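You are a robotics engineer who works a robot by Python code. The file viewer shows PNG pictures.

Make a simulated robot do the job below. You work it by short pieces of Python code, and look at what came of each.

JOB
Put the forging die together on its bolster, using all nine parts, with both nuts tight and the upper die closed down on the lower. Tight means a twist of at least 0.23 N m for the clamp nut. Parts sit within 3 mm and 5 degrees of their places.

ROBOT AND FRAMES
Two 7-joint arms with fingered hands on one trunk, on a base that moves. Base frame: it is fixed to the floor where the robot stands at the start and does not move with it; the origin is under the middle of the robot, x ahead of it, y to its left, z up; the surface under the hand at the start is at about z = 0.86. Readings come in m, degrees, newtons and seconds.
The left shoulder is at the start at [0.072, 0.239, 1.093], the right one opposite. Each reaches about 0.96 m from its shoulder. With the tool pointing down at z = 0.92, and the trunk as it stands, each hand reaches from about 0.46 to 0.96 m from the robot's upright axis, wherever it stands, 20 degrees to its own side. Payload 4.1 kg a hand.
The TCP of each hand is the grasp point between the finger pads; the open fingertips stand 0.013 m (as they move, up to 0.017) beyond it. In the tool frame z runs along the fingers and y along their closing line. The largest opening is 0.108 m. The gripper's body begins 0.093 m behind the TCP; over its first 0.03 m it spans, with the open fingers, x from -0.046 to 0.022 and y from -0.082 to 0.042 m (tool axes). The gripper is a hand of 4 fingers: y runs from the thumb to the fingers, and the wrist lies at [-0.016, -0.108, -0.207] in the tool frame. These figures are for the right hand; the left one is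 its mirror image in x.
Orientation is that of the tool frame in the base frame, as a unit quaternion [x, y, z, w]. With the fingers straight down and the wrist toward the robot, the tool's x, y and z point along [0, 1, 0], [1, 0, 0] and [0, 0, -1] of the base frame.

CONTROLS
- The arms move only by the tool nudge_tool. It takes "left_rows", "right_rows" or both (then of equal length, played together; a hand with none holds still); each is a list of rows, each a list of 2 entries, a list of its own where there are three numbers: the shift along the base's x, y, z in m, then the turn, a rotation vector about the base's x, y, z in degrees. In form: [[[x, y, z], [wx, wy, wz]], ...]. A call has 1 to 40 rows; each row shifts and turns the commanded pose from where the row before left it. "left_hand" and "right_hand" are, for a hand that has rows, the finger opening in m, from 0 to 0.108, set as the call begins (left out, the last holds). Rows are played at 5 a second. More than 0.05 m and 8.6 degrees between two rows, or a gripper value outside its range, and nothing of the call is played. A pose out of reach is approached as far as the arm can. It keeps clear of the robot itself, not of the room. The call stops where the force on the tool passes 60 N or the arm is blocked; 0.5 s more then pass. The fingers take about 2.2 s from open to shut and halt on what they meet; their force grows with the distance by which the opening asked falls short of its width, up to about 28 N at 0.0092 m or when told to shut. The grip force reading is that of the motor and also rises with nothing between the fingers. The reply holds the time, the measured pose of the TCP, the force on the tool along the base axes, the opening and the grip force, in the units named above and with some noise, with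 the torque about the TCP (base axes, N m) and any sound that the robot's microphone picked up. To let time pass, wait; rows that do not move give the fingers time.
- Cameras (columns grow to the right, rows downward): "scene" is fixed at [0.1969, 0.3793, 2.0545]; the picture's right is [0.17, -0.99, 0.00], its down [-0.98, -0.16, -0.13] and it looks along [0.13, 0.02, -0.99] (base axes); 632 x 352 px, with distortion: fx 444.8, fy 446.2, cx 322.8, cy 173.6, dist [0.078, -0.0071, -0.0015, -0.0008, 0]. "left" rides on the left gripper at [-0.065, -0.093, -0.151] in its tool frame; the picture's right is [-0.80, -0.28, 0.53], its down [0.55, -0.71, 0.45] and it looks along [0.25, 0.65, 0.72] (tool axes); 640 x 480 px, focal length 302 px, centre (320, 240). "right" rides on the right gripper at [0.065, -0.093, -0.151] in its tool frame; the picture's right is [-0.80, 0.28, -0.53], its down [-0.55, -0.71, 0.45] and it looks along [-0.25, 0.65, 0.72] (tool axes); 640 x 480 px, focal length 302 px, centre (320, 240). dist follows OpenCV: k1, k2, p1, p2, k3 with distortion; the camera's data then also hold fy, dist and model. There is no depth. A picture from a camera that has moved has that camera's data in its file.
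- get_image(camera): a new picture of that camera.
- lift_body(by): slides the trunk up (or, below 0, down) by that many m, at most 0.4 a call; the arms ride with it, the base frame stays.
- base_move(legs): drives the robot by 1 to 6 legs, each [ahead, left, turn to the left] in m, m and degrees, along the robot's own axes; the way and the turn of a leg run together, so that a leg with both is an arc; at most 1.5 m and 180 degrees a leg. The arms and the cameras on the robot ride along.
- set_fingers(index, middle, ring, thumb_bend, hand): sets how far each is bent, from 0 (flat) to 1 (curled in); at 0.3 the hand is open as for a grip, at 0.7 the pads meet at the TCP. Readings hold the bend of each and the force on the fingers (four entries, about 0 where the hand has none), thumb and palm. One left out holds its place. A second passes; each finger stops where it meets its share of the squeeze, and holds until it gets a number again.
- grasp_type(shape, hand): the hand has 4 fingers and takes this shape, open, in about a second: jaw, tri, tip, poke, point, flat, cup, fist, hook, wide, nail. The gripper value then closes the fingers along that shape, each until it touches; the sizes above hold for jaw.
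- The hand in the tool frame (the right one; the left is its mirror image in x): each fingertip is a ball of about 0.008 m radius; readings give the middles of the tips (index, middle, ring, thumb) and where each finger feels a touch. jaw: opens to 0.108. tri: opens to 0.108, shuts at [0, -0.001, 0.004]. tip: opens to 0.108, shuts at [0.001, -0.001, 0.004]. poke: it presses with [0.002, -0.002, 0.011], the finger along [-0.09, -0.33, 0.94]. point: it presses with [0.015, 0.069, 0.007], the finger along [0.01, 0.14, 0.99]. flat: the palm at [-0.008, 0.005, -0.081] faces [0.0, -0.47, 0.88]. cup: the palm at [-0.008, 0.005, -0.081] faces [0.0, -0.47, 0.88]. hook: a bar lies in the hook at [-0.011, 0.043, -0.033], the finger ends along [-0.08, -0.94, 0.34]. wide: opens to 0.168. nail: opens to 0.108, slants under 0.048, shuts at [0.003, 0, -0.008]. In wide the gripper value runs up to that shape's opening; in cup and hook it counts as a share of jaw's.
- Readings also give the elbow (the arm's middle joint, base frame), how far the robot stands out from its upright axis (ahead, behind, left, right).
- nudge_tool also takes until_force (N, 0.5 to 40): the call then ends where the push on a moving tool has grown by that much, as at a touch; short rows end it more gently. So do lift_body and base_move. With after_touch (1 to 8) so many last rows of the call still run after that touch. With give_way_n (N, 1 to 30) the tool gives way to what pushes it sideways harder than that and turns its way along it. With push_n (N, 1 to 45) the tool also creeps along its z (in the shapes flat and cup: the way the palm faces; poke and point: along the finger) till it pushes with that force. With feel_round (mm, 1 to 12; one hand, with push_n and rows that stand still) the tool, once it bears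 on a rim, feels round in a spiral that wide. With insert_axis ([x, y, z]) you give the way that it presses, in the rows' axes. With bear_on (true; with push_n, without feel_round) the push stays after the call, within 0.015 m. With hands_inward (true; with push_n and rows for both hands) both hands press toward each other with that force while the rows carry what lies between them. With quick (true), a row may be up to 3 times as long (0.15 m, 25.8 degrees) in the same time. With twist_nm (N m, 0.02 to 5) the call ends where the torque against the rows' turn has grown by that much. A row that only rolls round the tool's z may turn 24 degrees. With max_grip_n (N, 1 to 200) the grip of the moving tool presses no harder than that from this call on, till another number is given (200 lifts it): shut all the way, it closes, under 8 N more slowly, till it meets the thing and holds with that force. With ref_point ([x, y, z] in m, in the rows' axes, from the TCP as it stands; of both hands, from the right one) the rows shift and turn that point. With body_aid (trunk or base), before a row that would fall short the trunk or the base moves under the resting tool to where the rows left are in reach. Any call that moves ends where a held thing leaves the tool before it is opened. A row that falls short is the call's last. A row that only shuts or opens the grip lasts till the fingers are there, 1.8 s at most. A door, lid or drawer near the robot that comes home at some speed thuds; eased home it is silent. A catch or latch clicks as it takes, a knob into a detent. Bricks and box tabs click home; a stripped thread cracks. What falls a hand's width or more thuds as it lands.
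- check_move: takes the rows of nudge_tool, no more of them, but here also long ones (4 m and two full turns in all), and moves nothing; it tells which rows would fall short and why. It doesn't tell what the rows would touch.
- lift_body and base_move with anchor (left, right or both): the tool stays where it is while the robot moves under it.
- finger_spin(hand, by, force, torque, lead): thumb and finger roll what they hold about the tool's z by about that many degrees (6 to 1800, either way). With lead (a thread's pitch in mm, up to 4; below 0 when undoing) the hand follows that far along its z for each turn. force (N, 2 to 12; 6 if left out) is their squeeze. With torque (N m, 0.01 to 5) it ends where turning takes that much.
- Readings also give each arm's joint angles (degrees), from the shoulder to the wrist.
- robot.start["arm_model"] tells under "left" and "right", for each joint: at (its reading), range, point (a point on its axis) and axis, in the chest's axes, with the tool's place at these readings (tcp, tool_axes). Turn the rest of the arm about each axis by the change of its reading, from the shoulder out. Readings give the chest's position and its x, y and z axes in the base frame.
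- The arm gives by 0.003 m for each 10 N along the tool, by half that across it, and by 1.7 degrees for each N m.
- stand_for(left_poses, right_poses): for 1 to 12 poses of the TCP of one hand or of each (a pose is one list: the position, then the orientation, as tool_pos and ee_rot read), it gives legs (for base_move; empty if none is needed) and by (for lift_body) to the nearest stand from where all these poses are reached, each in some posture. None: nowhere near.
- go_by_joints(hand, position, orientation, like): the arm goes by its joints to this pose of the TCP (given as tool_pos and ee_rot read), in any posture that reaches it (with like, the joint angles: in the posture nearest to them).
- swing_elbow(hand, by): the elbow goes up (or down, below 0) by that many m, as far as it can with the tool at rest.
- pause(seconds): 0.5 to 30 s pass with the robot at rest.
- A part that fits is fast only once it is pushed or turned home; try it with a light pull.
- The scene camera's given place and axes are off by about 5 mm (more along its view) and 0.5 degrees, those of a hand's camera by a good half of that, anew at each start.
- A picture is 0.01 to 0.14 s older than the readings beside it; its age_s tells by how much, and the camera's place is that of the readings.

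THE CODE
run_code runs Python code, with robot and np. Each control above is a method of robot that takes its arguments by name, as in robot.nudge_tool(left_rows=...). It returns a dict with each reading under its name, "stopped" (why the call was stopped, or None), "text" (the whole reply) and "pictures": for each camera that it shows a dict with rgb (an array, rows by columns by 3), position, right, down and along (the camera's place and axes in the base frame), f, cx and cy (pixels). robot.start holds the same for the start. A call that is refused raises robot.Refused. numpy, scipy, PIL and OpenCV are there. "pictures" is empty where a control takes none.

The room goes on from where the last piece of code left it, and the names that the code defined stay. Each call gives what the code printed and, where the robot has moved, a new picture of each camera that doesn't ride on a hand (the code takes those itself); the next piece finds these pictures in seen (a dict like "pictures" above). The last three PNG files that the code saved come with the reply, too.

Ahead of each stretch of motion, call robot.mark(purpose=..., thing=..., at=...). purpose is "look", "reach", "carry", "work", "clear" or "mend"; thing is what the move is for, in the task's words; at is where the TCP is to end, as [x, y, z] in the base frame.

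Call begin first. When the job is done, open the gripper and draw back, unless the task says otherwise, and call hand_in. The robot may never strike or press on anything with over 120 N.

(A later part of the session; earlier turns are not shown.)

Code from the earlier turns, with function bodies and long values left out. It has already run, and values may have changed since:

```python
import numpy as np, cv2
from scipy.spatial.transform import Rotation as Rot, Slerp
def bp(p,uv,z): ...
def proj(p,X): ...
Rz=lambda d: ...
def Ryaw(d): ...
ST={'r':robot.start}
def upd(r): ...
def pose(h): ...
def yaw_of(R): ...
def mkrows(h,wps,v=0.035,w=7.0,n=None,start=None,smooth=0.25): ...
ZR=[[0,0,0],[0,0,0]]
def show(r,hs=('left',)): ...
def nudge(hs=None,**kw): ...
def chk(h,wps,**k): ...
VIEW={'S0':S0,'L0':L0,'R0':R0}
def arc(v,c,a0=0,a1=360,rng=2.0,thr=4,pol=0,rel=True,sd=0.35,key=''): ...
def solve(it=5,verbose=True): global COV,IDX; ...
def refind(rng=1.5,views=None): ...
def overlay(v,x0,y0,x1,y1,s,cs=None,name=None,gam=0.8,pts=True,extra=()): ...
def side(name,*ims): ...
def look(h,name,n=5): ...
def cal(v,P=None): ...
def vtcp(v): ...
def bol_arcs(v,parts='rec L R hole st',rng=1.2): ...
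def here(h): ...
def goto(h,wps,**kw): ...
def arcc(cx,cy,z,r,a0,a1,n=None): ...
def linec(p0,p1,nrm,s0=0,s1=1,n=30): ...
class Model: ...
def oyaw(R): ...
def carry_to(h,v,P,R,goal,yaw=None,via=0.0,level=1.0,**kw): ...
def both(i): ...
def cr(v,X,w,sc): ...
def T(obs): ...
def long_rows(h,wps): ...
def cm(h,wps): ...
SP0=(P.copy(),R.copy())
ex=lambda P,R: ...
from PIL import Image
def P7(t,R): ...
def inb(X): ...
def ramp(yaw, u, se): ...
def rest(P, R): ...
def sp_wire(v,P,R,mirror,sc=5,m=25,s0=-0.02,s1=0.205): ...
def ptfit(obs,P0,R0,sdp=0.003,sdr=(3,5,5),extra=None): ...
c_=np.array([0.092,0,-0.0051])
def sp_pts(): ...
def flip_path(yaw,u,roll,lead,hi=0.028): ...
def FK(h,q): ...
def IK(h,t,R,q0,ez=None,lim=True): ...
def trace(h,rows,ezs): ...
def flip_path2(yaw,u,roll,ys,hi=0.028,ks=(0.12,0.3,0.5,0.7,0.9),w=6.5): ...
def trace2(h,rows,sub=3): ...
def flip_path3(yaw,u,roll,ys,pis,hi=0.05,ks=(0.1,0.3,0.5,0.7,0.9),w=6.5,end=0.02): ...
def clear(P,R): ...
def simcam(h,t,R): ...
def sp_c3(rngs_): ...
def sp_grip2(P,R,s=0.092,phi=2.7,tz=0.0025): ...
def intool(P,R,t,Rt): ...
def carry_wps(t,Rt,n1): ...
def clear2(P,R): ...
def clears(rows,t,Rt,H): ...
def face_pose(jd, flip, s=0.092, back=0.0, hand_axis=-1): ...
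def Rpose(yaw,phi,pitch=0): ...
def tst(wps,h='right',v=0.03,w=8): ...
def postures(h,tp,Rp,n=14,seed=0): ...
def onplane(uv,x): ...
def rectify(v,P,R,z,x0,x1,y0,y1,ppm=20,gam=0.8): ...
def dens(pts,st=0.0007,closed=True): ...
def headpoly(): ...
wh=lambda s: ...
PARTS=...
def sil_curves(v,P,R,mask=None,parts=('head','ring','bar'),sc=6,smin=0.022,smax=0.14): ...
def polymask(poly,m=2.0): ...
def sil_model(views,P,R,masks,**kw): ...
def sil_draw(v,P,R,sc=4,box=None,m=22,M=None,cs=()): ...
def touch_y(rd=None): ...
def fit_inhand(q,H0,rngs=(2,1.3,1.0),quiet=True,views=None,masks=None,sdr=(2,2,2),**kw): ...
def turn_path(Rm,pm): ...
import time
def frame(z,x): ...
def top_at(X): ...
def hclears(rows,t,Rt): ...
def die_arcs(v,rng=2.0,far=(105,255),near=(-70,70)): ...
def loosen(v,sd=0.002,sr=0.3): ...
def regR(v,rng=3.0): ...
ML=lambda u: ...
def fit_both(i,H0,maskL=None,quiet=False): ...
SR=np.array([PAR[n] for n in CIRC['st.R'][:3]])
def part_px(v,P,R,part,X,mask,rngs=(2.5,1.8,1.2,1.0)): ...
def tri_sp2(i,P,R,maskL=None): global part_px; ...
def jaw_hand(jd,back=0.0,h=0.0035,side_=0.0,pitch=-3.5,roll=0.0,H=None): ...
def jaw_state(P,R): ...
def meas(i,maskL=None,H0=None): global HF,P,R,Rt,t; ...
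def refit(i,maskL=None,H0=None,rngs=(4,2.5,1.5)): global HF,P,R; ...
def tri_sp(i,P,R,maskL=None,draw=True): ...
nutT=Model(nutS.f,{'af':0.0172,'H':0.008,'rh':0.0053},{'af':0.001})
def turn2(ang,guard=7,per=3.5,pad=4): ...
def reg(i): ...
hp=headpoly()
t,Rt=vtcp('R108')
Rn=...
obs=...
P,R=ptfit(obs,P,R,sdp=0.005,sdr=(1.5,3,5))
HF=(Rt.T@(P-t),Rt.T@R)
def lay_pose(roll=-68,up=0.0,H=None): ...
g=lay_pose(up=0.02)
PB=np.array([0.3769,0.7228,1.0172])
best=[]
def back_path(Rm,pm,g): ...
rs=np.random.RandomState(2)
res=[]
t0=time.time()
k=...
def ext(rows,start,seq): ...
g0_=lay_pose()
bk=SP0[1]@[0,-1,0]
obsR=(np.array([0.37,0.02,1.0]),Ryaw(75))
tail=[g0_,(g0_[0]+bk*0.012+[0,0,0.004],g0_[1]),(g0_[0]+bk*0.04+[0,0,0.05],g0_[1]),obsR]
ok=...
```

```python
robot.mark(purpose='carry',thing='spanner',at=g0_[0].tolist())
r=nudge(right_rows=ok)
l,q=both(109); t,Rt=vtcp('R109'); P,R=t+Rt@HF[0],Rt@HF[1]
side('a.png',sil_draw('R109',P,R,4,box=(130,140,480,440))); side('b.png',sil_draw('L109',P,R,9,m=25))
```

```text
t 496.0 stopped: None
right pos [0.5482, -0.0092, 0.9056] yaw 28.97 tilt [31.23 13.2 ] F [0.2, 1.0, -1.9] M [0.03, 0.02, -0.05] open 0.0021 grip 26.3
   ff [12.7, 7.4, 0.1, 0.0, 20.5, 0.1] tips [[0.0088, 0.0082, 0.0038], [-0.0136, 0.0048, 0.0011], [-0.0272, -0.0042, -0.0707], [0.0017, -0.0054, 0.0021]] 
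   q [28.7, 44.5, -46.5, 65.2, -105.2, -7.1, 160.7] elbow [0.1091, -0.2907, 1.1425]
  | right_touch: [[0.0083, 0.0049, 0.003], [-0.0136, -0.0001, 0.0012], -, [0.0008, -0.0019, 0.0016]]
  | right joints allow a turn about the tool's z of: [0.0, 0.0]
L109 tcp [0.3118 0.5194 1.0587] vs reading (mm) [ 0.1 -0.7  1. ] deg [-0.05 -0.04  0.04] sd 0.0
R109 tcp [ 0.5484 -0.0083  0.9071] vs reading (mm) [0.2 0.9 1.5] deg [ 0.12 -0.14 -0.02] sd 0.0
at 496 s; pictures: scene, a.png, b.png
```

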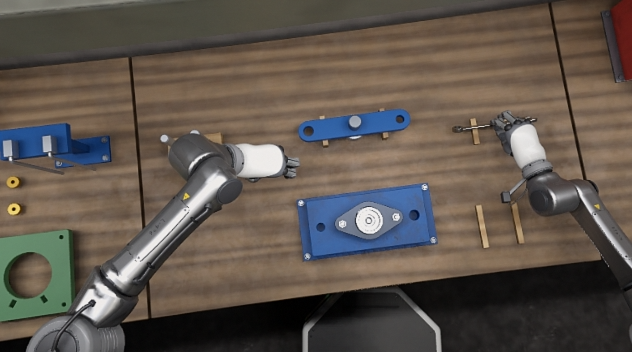

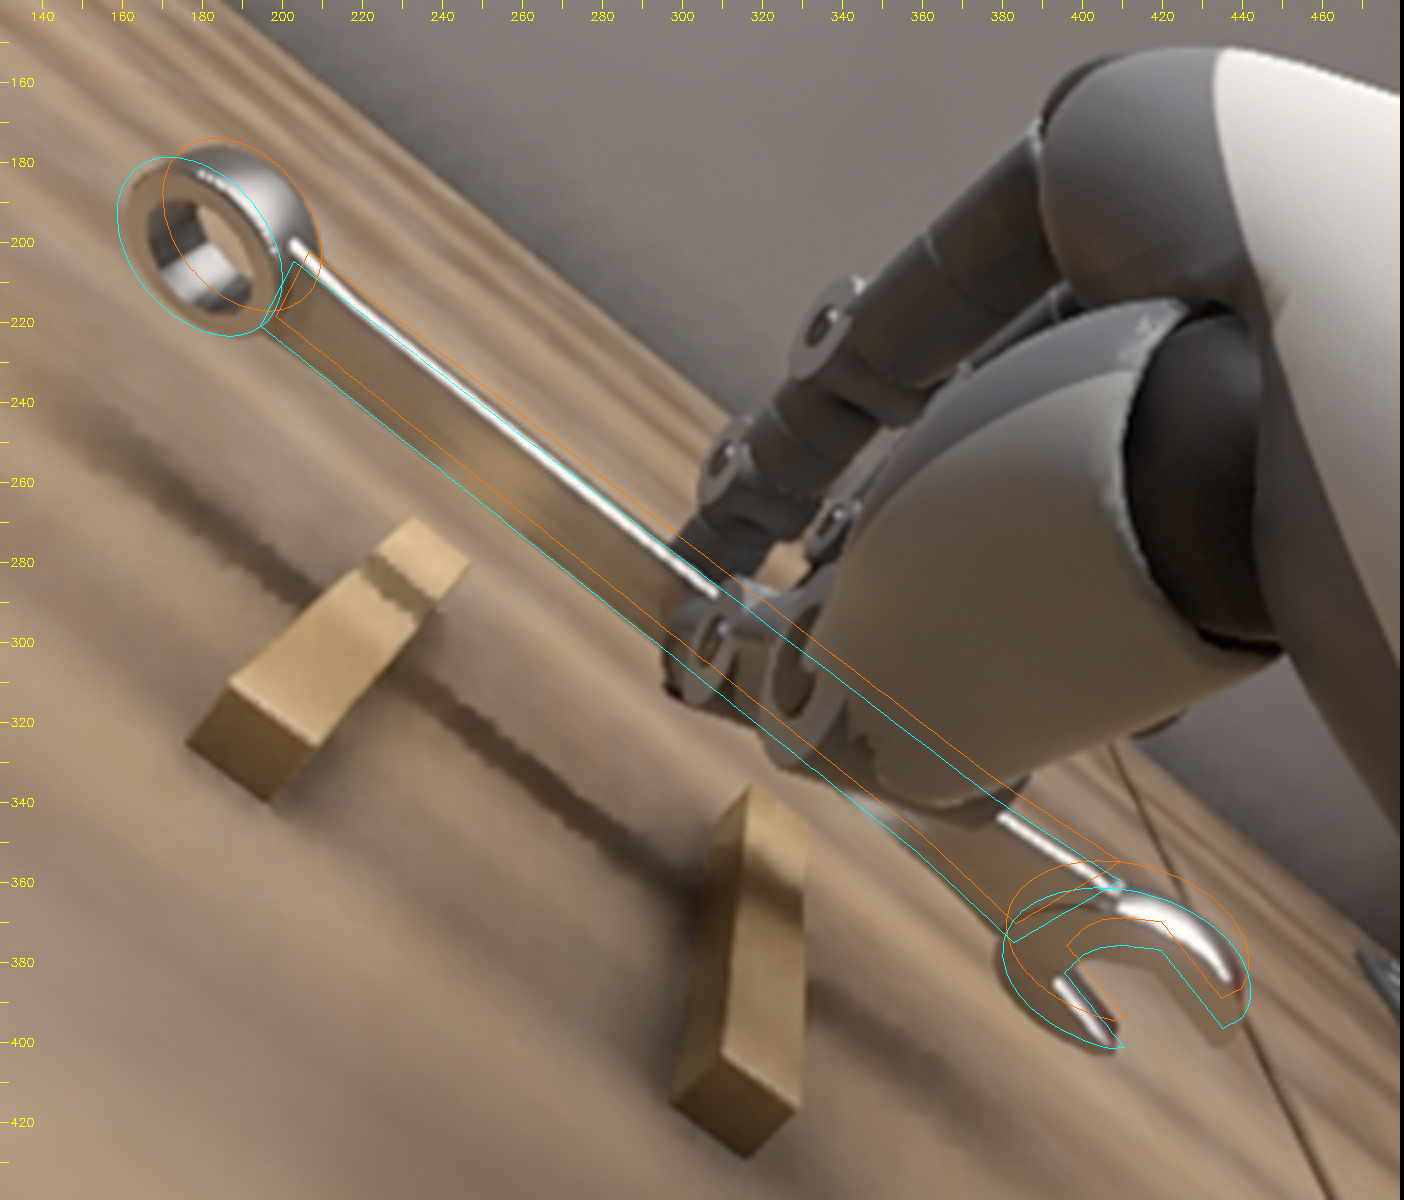

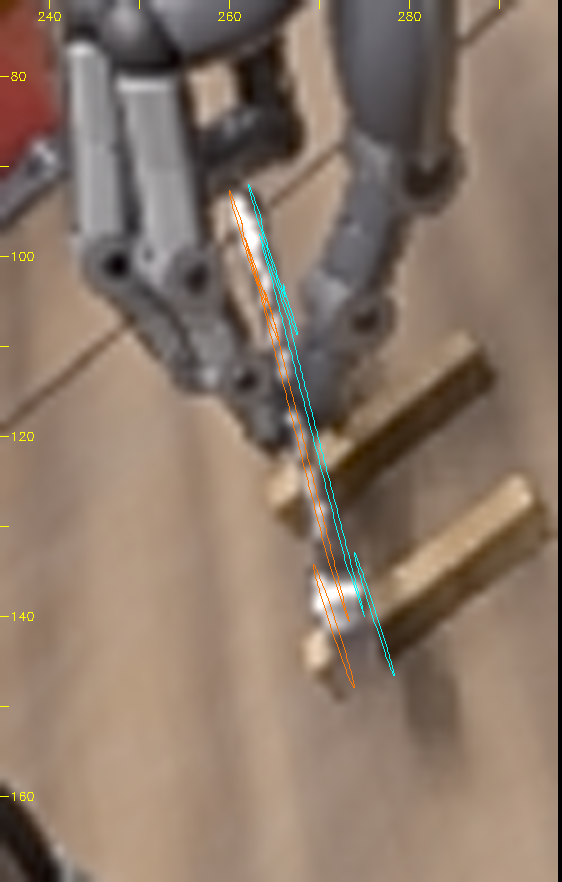

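```python
g0_=lay_pose(roll=-65,up=-0.001)
rows=mkrows('right',[g0_],n=5,start=(t,Rt)); print(robot.check_move(right_rows=rows)['text'].split('\n')[0])
r=nudge(right_rows=rows+[ZR],until_force=3)
robot.mark(purpose='clear',thing='spanner',at=(g0_[0]+bk*0.012).tolist())
r=nudge(right_rows=[ZR]*2+[[(bk*0.004+[0,0,0.001]).tolist(),[0,0,0]]]*3,right_hand=0.026)
l,q=both(110)
side('a.png',sil_draw('R110',*SP0,3,box=(130,140,500,460)),sil_draw('L110',*SP0,7,m=25))
```

```text
every row is in reach
t 497.8 stopped: stopped in row 6 (right hand): the force on the tool changed by as much as was asked; the commanded pose now lies on the row's line, as far along as the tool got
right pos [0.5473, -0.0086, 0.8867] yaw 28.99 tilt [33.42 14.45] F [-1.0, 1.0, -0.8] M [0.04, 0.01, -0.01] open 0.0008 grip 26.1
   ff [12.3, 10.0, 0.1, 0.0, 23.0, 0.1] tips [[0.0103, 0.0069, 0.0034], [-0.008, 0.0076, 0.0035], [-0.0272, -0.0042, -0.0707], [0.0017, -0.0054, 0.0021]] 
   q [31.3, 44.6, -54.4, 60.9, -109.7, -15.9, 170.2] elbow [0.1208, -0.2844, 1.1468]
  | right_touch: [[0.0109, 0.003, 0.0031], [-0.0079, 0.0031, 0.0029], -, [0.0015, -0.0021, 0.002]]
  | right joints allow a turn about the tool's z of: [10.0, 0.0]
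  | stopped in row 6 (right hand): the force on the tool changed by as much as was asked; the commanded pose now lies on the row's line, as far along as the tool got
t 500.3 stopped: None
right pos [0.5363, -0.0123, 0.8885] yaw 28.99 tilt [33.49 14.29] F [0.6, 0.0, 0.7] M [0.05, 0.02, -0.01] open 0.0242 grip 0.0
   ff [0.0, 0.0, 0.0, 0.1, 0.1, 0.0] tips [[0.0098, 0.0213, 0.004], [-0.0094, 0.0201, 0.0042], [-0.0267, -0.0088, -0.0602], [-0.0007, -0.023, 0.0047]] 
   q [29.2, 45.3, -52.7, 63.5, -108.2, -15.5, 167.3] elbow [0.1124, -0.2916, 1.1411]
  | right joints allow a turn about the tool's z of: [10.0, 0.0]
L110 tcp [0.3117 0.5193 1.0588] vs reading (mm) [ 0.1 -0.8  1. ] deg [-0.04 -0.05  0.05] sd 0.0
R110 tcp [ 0.5356 -0.0132  0.8893] vs reading (mm) [-0.7 -0.9  0.8] deg [ 0.09 -0.05  0.06] sd 0.0
at 500 s; pictures: scene, a.png
```

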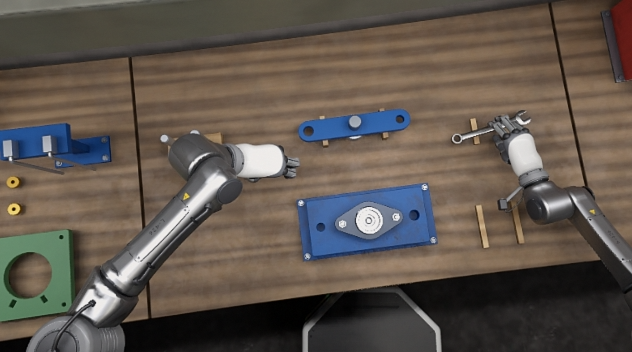

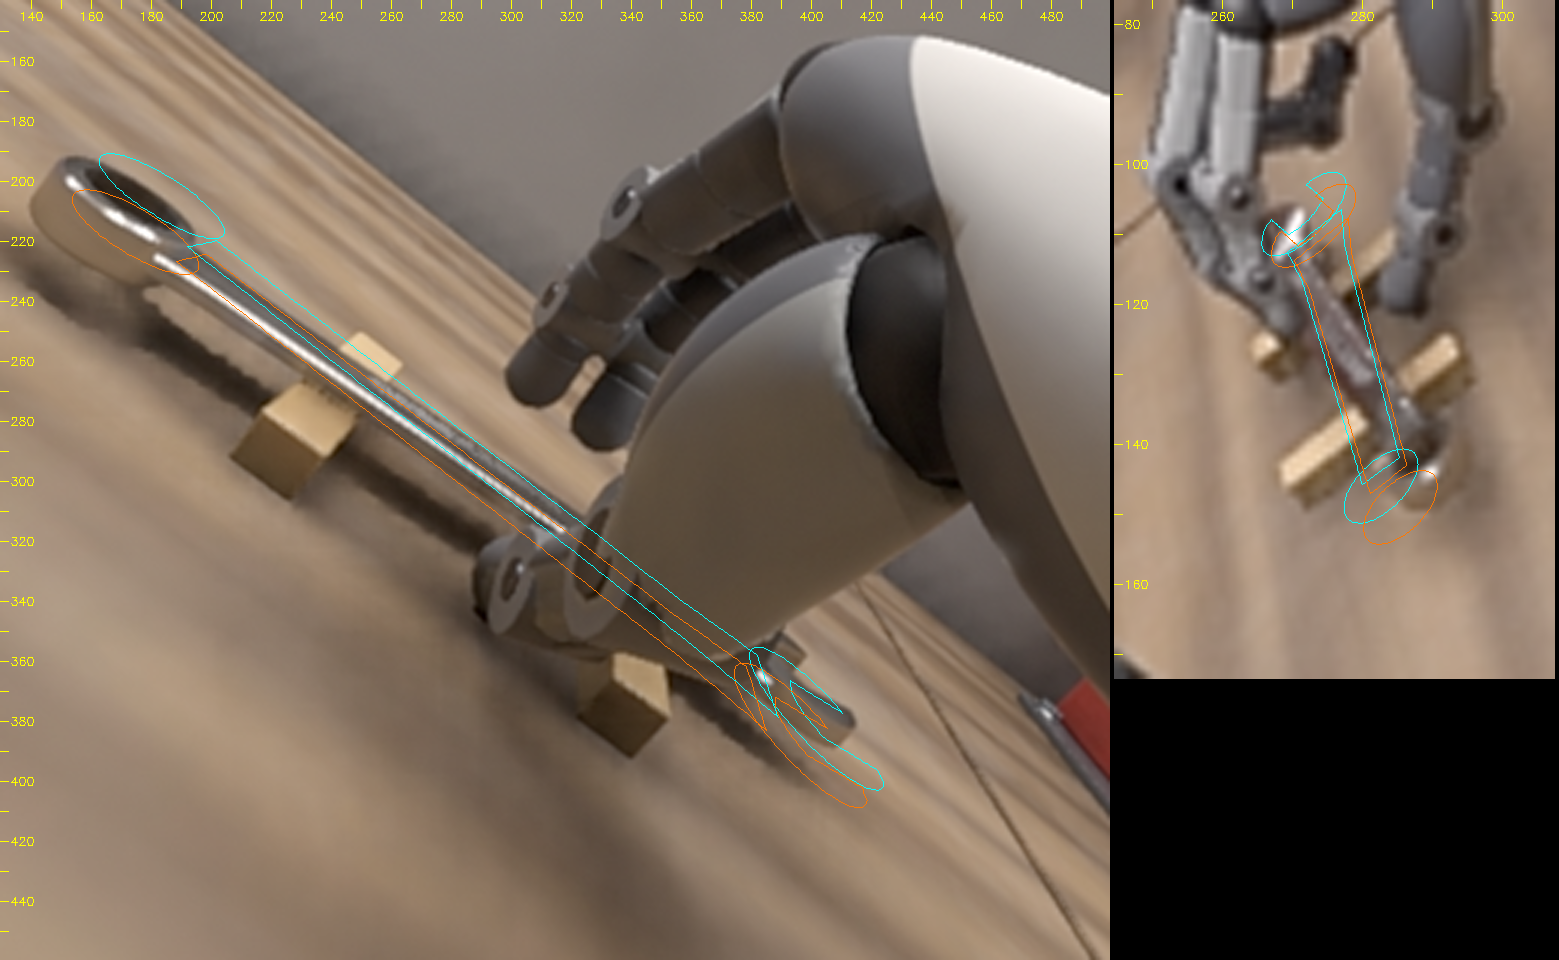

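```python
t,Rt=here('right'); tl,Rl=here('left')
rr=mkrows('right',[(t+bk*0.025+[0,0,0.045],Rt),obsR],n=14,start=(t,Rt))+[ZR]
preB=(PB+[0,0,0.022]-Ryaw(-55)@[0.001,0,0],Ryaw(-55))
rl=mkrows('left',[(PB+[-0.012,-0.04,0.045],Ryaw(-58)),preB],n=14,start=(tl,Rl))+[ZR]
c=robot.check_move(left_rows=rl,right_rows=rr); print(c['text'],max(np.linalg.norm(y[1]) for y in rr))
BR=np.array([0.2837,0.1667,0.9034]); BL=np.array([0.2145,0.3962,0.9034])
cm('left',[preB,(PB+[0,0,-0.02],Ryaw(-55)),(PB+[0,0,0.1],Ryaw(-55)),(BR+[0,0,0.22],Ryaw(-55)),(BR+[0,0,0.09],Ryaw(-55))])
if 'fall short' not in c['text']:
    robot.mark(purpose='reach',thing='big guide pillar',at=(PB+[0,0,-0.02]).tolist())
    r=nudge(left_rows=rl,right_rows=rr,left_hand=0.05)
    l,q=both(111); s=look('scene','S111')
    Image.fromarray(l['rgb'].astype(np.uint8)).resize((1280,960),Image.LANCZOS).save('a.png')
    Image.fromarray(q['rgb'].astype(np.uint8)).resize((1280,960),Image.LANCZOS).save('b.png')
    im,f=rectify('S111',SP0[0]*[1,1,0],SP0[1],0.877,-0.03,0.22,-0.06,0.06,4); cv2.polylines(im,[f(PARTS['head'][0]),f(PARTS['ring'][0])],True,(0,255,255),1); side('c.png',im)
```

```text
every row is in reach
left fingertips at the last pose, as now bent (base frame): [[0.385, 0.691, 1.035], [0.4, 0.703, 1.035], [0.394, 0.744, 1.099], [0.36, 0.75, 1.036]]
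right fingertips at the last pose, as now bent (base frame): [[0.366, 0.043, 0.996], [0.384, 0.037, 0.996], [0.394, 0.005, 1.06], [0.365, -0.002, 0.996]] 6.203961631931288
left every row is in reach
left fingertips at the last pose, as now bent (base frame): [[0.293, 0.135, 0.99], [0.308, 0.147, 0.99], [0.301, 0.188, 1.054], [0.268, 0.194, 0.991]] 

t 504.3 stopped: None
left pos [0.3752, 0.7219, 1.0403] yaw -54.98 tilt [-0.11 -0.03] F [0.2, 0.5, -0.1] M [-0.02, -0.01, -0.03] open 0.0495 grip 0.0
   ff [0.1, 0.0, 0.0, 0.0, 0.1, 0.0] tips [[-0.0094, 0.0343, 0.0043], [0.009, 0.032, 0.0042], [0.0268, -0.0077, -0.0598], [0.0036, -0.033, 0.0034]] 
   q [52.1, 61.3, -45.2, 59.6, 110.2, -71.0, -66.4] elbow [0.0021, 0.7054, 1.3035]
right pos [0.3702, 0.0198, 0.9998] yaw 74.83 tilt [0. 0.] F [-0.8, 0.3, -0.8] M [0.01, 0.02, -0.01] open 0.0262 grip 0.2
   ff [0.0, 0.0, 0.1, 0.0, 0.0, 0.0] tips [[0.0098, 0.0213, 0.004], [-0.0096, 0.0209, 0.0041], [-0.0267, -0.0088, -0.0602], [-0.0003, -0.0222, 0.0031]] 
   q [34.3, 55.7, -40.1, 91.7, -93.0, 57.2, 140.0] elbow [0.1281, -0.3332, 1.2106]
  | left joints allow a turn about the tool's z of: [20.0, -210.0]
  | right joints allow a turn about the tool's z of: [20.0, -360.0]
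L111 tcp [0.3756 0.7229 1.039 ] vs reading (mm) [ 0.4  1.  -1.3] deg [-0.08 -0.08 -0.02] sd 0.0
R111 tcp [0.3719 0.0208 1.0022] vs reading (mm) [1.7 1.  2.4] deg [0.15 0.04 0.07] sd 0.0
at 504 s; pictures: scene, a.png, b.png, c.png
```

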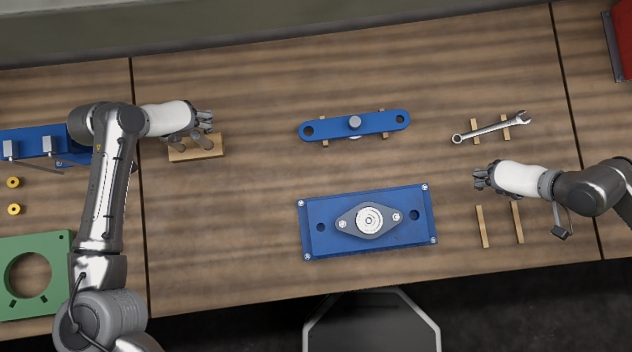

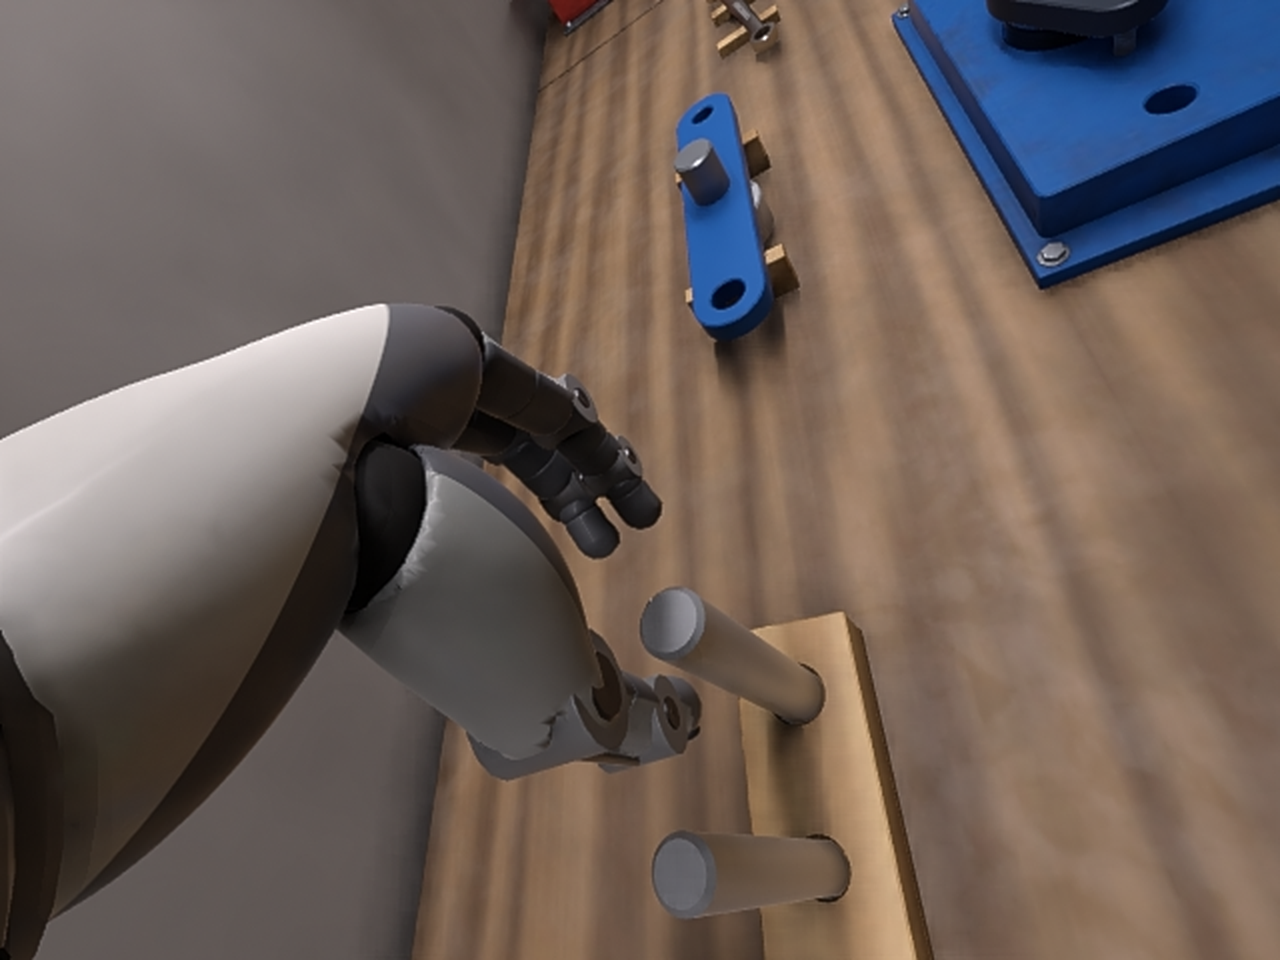

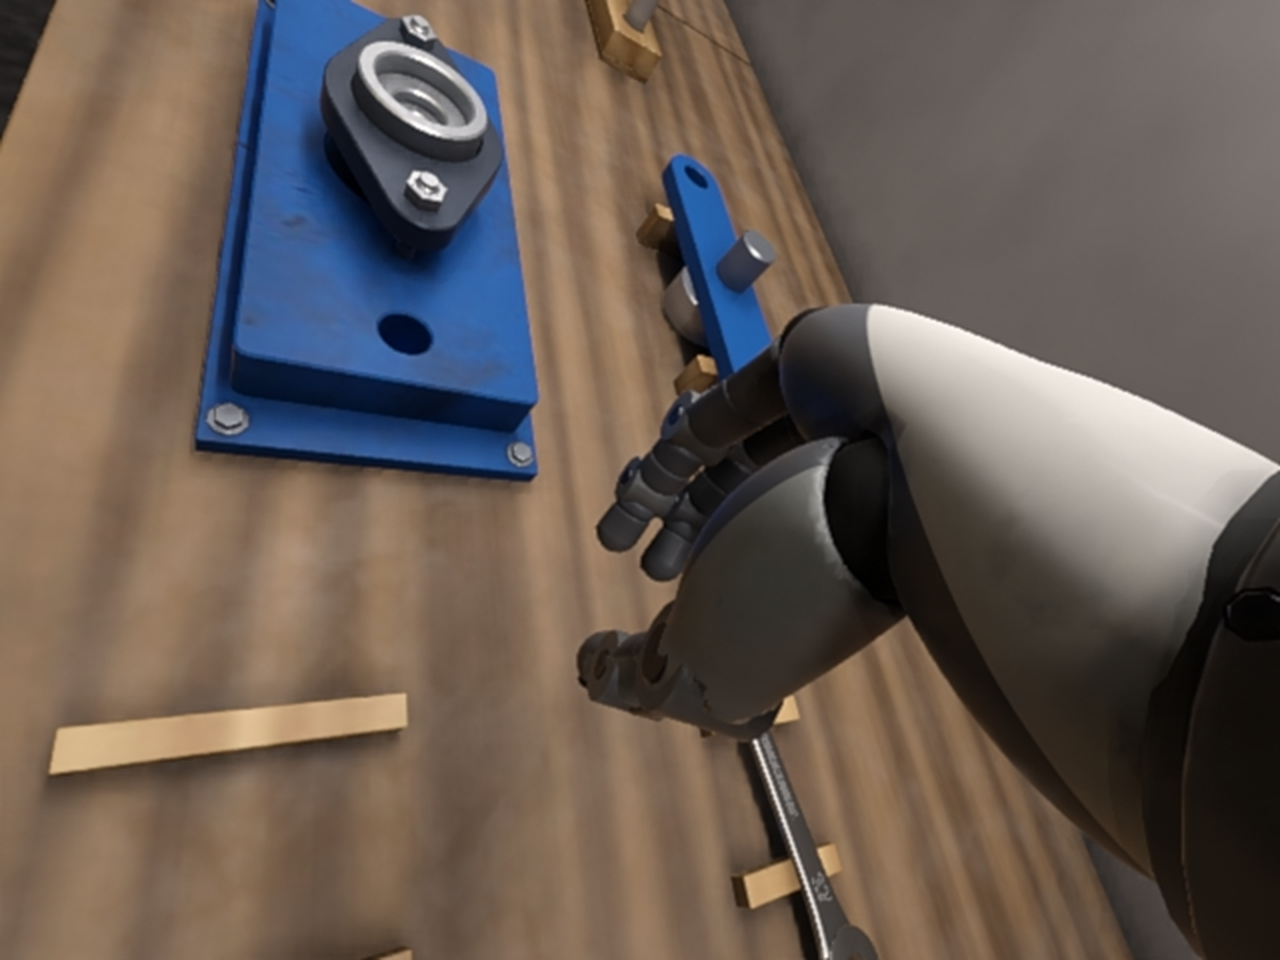

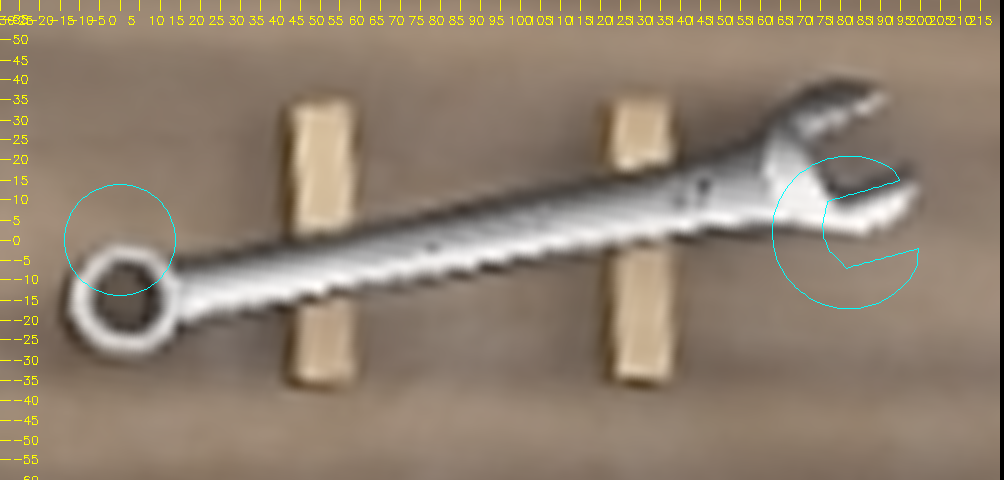

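```python
loosen('R111',0.001,0.15); loosen('L111',0.001,0.15)
bol_arcs('R111','R',2.5); die_arcs('R111',2.5); arc('R111','up.hL',0,360,2); arc('R111','up.knob',0,360,2)
bol_arcs('L111','L',2.5); arc('L111','up.hL',0,360,2); arc('L111','up.hR',0,360,2); arc('L111','up.knob',0,360,2)
solve(2,verbose=False); refind(1.2,['R111','L111']); solve(1,verbose=12)
def pil_curves(h,cam,name):
    a=np.degrees(np.arctan2(cam[1],cam[0])); r=h['r']; d=np.hypot(cam[0],cam[1]); b=np.degrees(np.arccos(min(1,r/d))); o=[]
    for k,sg in enumerate((1,-1)):
        n=np.array([np.cos(np.radians(a+sg*b)),np.sin(np.radians(a+sg*b)),0]); o.append((f's{k}',linec(n*r+[0,0,h['z0']],n*r+[0,0,h['z1']],n,0,1,40),0))
    if h['top']>0.5: o.append(('far',arcc(0,0,-h['ch'],r,a+95,a+265),0)); o.append(('face',arcc(0,0,0,r-h['ch'],a-70,a+70),0))
    if h['bot']>0.5: o.append(('bot',arcc(0,0,-h['L']+h['ch'],r,a-70,a+70),0))
    return o
def pilM(r,z0=-0.005,z1=-0.112,top=1,bot=0,L=0.15,sd=None): return Model(pil_curves,dict(r=r,ch=0.0015,z0=z0,z1=z1,top=top,bot=bot,L=L),sd or {'r':0.001})
PIL={}
for nm,X,r_ in (('B',PB,0.0125),('S',np.array([0.3575,0.7899,1.0165]),0.010)):
    M=pilM(r_); P,R=M.fit(['L111','R88'],X,np.eye(3),sd_p=(0.003,)*3,sd_r=(1,1,0.01),rngs=(4,2,1.3,1.0),thr=2.5,fit_shape=True); PIL[nm]=(P,R,M)
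    side('a.png' if nm=='B' else 'b.png',M.draw('L111',*( (305,275,430,380) if nm=='B' else (310,395,440,475)),8),M.draw('R88',*((305,30,385,120) if nm=='B' else (295,5,375,95)),9))
```

```text
R108/st.R:0.35(8) R111/bo.pRi:0.25(30) R111/bo.pR:0.14(17) R111/d3.far:0.19(54) R111/d3.near:0.32(47) R111/up.hL:0.27(32) R111/up.knob:0.42(49) L111/bo.pLi:0.16(17) L111/bo.pL:0.11(10) L111/up.hL:0.35(44) L111/up.hR:0.19(24) L111/up.knob:0.44(47)
P [0.3783 0.7214 1.0168] tilt [ 1.05 -0.4 ] yaw 0.00 sd mm [0.08 0.07 0.03] deg [0.08 0.12 0.01] [('s0', 40, 0.39), ('s1', 40, 0.22), ('far', 39, 0.26), ('face', 29, 0.24), ('s0', 34, 0.47), ('s1', 34, 0.37), ('far', 18, 0.42), ('face', 15, 0.43)]
{'r': np.float64(12.25), 'ch': 1.5, 'z0': -5.0, 'z1': -112.0, 'top': 1000, 'bot': 0, 'L': 150.0}
P [0.3584 0.7893 1.016 ] tilt [1.75 0.61] yaw -0.01 sd mm [0.1  0.06 0.16] deg [0.08 0.17 0.01] [('s0', 39, 0.39), ('s1', 39, 0.42), ('far', 32, 0.19), ('face', 22, 0.35), ('s0', 36, 0.46), ('s1', 34, 0.41), ('far', 23, 0.51), ('face', 19, 0.55)]
{'r': np.float64(9.9), 'ch': 1.5, 'z0': -5.0, 'z1': -112.0, 'top': 1000, 'bot': 0, 'L': 150.0}
at 504 s; pictures: a.png, b.png
```

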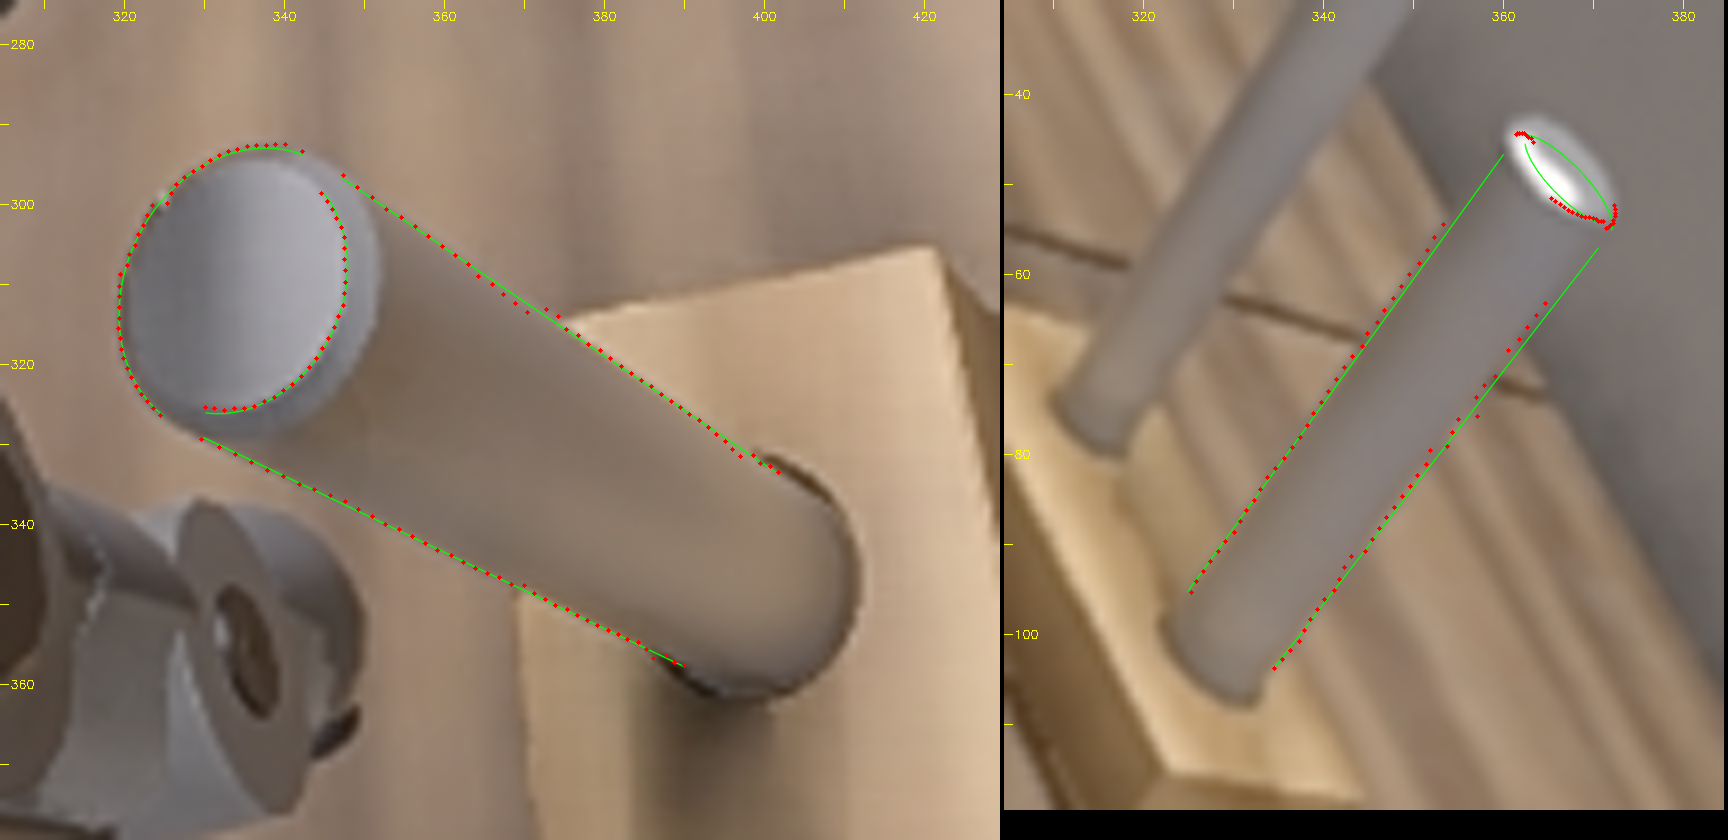

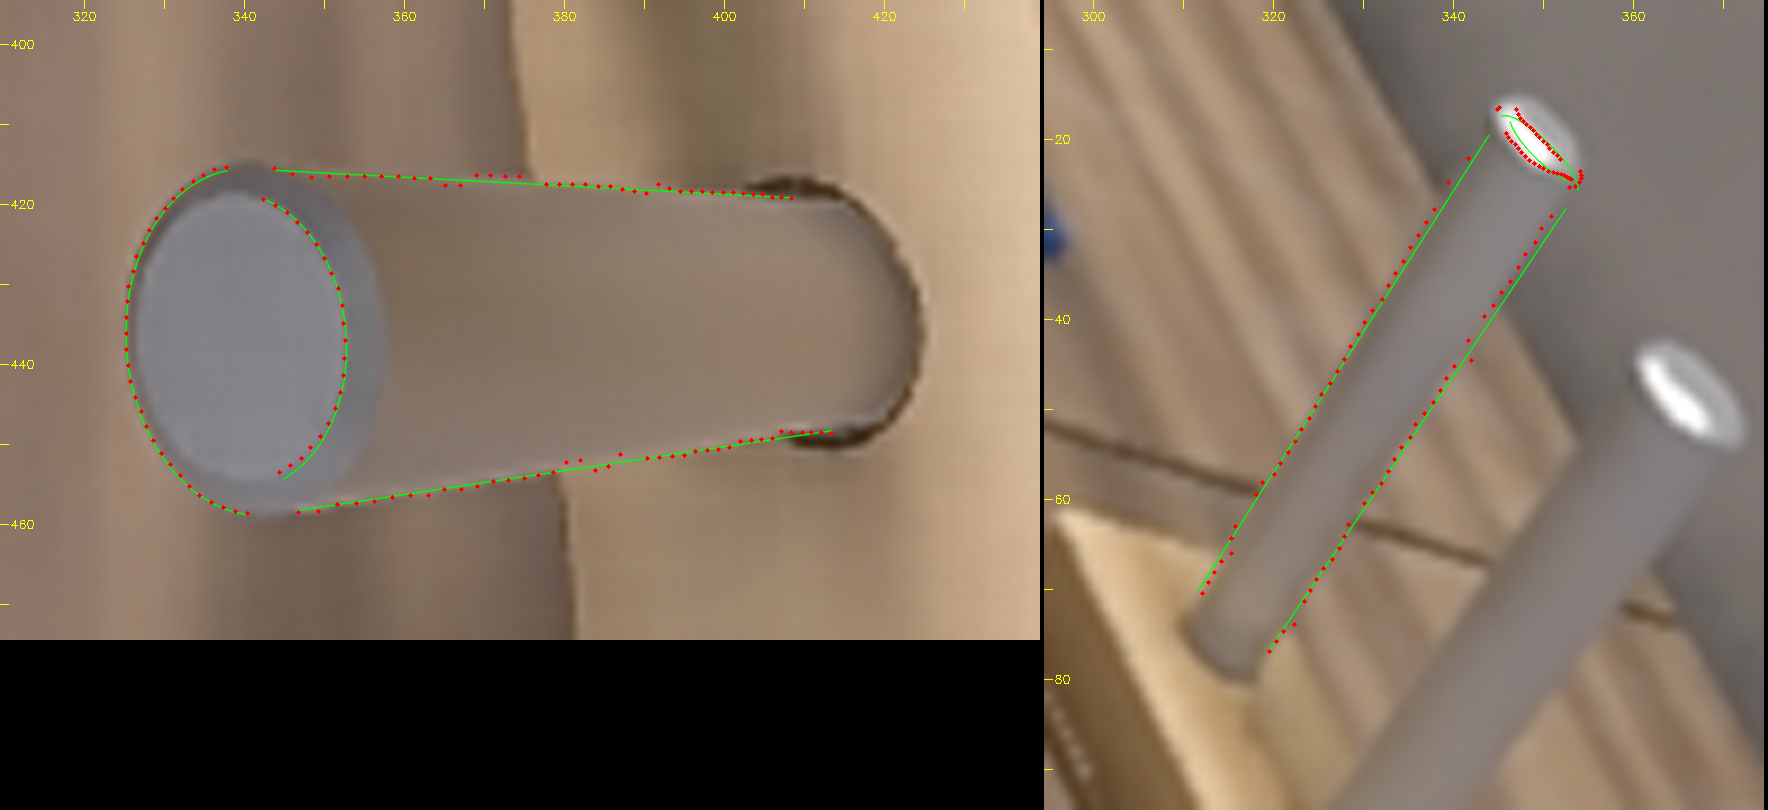

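```python
import inspect
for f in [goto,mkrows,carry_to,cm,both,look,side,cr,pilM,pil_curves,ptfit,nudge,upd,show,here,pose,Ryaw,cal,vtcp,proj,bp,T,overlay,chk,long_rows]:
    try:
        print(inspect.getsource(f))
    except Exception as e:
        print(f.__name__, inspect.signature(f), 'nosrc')
```

```text
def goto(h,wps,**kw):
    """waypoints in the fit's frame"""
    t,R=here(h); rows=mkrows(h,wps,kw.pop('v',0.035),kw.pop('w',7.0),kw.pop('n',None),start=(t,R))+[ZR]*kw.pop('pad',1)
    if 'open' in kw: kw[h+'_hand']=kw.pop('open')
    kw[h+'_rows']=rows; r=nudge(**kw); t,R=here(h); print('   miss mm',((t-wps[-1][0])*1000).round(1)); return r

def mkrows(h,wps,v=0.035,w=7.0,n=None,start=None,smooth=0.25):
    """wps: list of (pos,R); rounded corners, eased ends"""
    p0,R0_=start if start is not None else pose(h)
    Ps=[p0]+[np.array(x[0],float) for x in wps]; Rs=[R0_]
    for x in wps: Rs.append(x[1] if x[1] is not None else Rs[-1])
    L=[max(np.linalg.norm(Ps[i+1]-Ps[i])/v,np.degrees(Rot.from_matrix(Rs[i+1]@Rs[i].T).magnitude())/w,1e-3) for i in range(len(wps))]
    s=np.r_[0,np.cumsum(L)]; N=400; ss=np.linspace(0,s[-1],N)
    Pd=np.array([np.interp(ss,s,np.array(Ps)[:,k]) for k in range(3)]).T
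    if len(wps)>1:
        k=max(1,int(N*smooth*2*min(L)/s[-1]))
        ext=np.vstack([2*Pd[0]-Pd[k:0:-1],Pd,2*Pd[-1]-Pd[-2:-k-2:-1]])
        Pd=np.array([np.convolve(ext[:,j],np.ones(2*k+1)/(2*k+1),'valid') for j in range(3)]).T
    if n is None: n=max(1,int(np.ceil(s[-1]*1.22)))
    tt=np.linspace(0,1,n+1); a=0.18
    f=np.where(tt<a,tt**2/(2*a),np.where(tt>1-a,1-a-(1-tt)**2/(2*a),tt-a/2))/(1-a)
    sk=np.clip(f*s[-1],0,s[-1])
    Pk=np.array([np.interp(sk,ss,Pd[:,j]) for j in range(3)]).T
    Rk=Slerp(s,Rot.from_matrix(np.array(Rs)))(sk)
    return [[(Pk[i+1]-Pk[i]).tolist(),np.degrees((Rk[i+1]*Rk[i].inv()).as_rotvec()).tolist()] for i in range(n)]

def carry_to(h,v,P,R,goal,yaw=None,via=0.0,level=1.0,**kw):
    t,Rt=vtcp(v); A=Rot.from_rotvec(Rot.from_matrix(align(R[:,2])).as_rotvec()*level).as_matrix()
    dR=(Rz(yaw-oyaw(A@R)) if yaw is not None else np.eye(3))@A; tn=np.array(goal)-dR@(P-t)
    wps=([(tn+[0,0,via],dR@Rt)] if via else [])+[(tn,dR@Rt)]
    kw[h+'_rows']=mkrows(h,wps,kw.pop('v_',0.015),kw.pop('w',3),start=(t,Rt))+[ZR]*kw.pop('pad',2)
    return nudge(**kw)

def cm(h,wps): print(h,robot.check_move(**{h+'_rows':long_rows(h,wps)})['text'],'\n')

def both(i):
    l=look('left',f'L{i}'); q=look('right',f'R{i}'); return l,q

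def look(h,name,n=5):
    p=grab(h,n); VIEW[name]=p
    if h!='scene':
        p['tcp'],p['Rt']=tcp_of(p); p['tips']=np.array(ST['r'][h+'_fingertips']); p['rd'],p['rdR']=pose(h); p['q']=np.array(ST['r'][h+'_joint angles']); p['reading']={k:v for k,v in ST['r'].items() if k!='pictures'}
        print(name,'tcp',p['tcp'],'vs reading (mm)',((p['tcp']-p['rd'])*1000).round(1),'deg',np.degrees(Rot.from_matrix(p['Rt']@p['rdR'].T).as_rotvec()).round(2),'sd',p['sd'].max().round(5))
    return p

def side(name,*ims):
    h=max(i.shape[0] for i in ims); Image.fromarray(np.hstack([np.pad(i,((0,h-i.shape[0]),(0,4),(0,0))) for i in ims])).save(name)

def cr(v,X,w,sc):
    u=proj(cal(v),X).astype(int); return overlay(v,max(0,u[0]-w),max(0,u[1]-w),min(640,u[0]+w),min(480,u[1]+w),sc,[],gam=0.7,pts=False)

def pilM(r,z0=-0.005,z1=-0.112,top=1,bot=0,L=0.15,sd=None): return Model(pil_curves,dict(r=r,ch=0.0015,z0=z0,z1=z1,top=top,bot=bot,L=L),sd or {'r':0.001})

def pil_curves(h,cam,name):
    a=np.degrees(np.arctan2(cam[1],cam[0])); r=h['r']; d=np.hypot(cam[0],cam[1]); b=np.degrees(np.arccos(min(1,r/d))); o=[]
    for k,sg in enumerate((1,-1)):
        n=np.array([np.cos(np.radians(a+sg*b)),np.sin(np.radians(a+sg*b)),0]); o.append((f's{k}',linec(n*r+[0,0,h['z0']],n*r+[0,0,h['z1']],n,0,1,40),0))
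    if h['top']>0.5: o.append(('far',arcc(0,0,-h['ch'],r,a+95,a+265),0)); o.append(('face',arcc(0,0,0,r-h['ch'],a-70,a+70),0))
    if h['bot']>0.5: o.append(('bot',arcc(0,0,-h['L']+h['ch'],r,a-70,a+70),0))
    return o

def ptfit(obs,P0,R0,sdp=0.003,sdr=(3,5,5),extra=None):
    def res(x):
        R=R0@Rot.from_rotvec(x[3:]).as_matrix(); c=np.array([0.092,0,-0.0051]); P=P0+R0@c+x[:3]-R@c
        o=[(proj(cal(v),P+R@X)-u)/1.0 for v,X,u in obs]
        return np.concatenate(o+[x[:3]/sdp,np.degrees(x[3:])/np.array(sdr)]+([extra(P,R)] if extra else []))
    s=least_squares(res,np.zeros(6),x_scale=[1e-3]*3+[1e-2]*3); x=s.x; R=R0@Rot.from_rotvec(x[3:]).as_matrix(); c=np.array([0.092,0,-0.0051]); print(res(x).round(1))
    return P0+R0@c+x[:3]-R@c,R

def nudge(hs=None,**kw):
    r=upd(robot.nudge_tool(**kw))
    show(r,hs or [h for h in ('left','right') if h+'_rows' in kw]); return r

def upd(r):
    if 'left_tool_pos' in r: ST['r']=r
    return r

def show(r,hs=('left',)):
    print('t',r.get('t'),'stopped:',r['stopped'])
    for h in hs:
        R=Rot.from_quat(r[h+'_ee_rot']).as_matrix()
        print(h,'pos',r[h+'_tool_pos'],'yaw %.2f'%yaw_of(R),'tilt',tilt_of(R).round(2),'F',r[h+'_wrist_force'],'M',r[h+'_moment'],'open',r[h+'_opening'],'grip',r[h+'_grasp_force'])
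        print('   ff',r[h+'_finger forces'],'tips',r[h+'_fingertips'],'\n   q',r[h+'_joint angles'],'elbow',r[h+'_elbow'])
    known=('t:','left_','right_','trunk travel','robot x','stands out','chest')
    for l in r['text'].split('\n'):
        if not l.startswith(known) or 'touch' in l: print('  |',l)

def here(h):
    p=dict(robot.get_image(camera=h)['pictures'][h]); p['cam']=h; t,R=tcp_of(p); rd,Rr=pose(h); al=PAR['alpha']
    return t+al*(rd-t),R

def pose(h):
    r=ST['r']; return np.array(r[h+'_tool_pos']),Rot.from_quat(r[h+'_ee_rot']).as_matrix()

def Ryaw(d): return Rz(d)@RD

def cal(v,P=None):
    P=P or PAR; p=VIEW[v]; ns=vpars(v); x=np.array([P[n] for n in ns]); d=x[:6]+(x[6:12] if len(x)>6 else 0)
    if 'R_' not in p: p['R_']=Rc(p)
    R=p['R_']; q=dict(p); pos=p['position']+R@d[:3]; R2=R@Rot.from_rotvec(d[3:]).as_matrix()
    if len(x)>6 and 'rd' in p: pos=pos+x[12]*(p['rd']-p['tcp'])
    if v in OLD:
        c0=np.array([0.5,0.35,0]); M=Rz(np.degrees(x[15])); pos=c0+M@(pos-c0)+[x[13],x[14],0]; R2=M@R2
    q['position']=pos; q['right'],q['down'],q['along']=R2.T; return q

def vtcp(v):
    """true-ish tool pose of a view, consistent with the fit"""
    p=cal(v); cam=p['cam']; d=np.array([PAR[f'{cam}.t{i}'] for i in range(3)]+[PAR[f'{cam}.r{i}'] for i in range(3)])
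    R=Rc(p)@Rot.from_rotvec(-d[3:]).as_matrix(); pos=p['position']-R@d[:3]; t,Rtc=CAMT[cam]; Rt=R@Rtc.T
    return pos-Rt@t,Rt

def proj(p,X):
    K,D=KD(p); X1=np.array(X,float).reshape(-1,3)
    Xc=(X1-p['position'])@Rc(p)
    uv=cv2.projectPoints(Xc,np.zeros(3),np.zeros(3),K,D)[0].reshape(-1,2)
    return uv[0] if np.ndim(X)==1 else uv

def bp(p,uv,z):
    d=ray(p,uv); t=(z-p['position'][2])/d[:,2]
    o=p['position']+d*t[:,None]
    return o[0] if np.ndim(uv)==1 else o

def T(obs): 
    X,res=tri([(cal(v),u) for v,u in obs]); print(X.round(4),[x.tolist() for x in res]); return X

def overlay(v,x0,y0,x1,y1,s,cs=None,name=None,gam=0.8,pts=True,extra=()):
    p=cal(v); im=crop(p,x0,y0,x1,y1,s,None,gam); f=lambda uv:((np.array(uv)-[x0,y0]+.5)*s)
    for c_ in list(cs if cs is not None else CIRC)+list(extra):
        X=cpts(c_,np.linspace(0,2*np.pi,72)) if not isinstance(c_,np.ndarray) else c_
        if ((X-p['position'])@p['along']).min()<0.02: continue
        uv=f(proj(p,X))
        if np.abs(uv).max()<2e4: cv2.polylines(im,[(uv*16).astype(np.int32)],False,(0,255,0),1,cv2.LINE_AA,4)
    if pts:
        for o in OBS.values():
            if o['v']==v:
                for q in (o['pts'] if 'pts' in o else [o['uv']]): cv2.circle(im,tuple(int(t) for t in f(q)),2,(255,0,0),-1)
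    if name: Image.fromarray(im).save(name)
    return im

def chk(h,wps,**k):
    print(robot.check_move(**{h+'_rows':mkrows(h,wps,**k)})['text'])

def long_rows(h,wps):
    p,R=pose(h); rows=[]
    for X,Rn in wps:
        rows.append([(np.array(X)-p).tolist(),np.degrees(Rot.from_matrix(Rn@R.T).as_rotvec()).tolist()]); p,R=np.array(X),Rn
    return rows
at 504 s; pictures: none, as the robot has not moved
```

```python
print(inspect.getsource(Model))
Image.fromarray(VIEW['L111']['rgb'].astype(np.uint8)).save('a.png'); Image.fromarray(VIEW['R111']['rgb'].astype(np.uint8)).save('b.png')
Image.fromarray(cv2.resize(VIEW['S111']['rgb'].astype(np.uint8),None,fx=2.5,fy=2.5,interpolation=cv2.INTER_CUBIC)).save('c.png')
show(ST['r'],('left','right')); print(here('left'))
```

```text
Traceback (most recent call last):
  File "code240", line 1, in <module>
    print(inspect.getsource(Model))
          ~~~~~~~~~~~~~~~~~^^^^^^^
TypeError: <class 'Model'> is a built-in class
at 504 s; pictures: none, as the robot has not moved
```

```python
Image.fromarray(VIEW['L111']['rgb'].astype(np.uint8)).save('a.png'); Image.fromarray(VIEW['R111']['rgb'].astype(np.uint8)).save('b.png')
Image.fromarray(cv2.resize(VIEW['S111']['rgb'].astype(np.uint8),None,fx=2.5,fy=2.5,interpolation=cv2.INTER_CUBIC)).save('c.png')
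show(ST['r'],('left','right')); print(here('left'))
```

```text
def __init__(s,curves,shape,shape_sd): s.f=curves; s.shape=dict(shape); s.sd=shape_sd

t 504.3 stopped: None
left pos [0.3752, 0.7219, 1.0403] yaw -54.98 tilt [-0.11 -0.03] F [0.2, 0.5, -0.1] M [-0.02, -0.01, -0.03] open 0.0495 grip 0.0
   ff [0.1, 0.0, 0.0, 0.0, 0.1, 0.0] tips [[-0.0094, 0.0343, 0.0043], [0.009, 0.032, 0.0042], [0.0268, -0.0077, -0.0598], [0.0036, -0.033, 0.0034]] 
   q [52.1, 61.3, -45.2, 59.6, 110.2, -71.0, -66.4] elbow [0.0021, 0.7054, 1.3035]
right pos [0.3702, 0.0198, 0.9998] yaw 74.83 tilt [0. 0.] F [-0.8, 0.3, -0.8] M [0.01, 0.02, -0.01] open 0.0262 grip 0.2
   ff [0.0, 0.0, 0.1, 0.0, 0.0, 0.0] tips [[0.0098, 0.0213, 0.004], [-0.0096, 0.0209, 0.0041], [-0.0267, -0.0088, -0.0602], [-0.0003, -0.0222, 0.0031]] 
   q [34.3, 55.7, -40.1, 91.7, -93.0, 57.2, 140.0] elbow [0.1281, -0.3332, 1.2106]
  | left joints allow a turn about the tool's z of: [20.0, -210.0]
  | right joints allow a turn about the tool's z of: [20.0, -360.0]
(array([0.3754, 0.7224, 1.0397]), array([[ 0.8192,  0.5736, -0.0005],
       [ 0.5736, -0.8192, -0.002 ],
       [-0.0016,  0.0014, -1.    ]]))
at 504 s; pictures: a.png, b.png, c.png
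```

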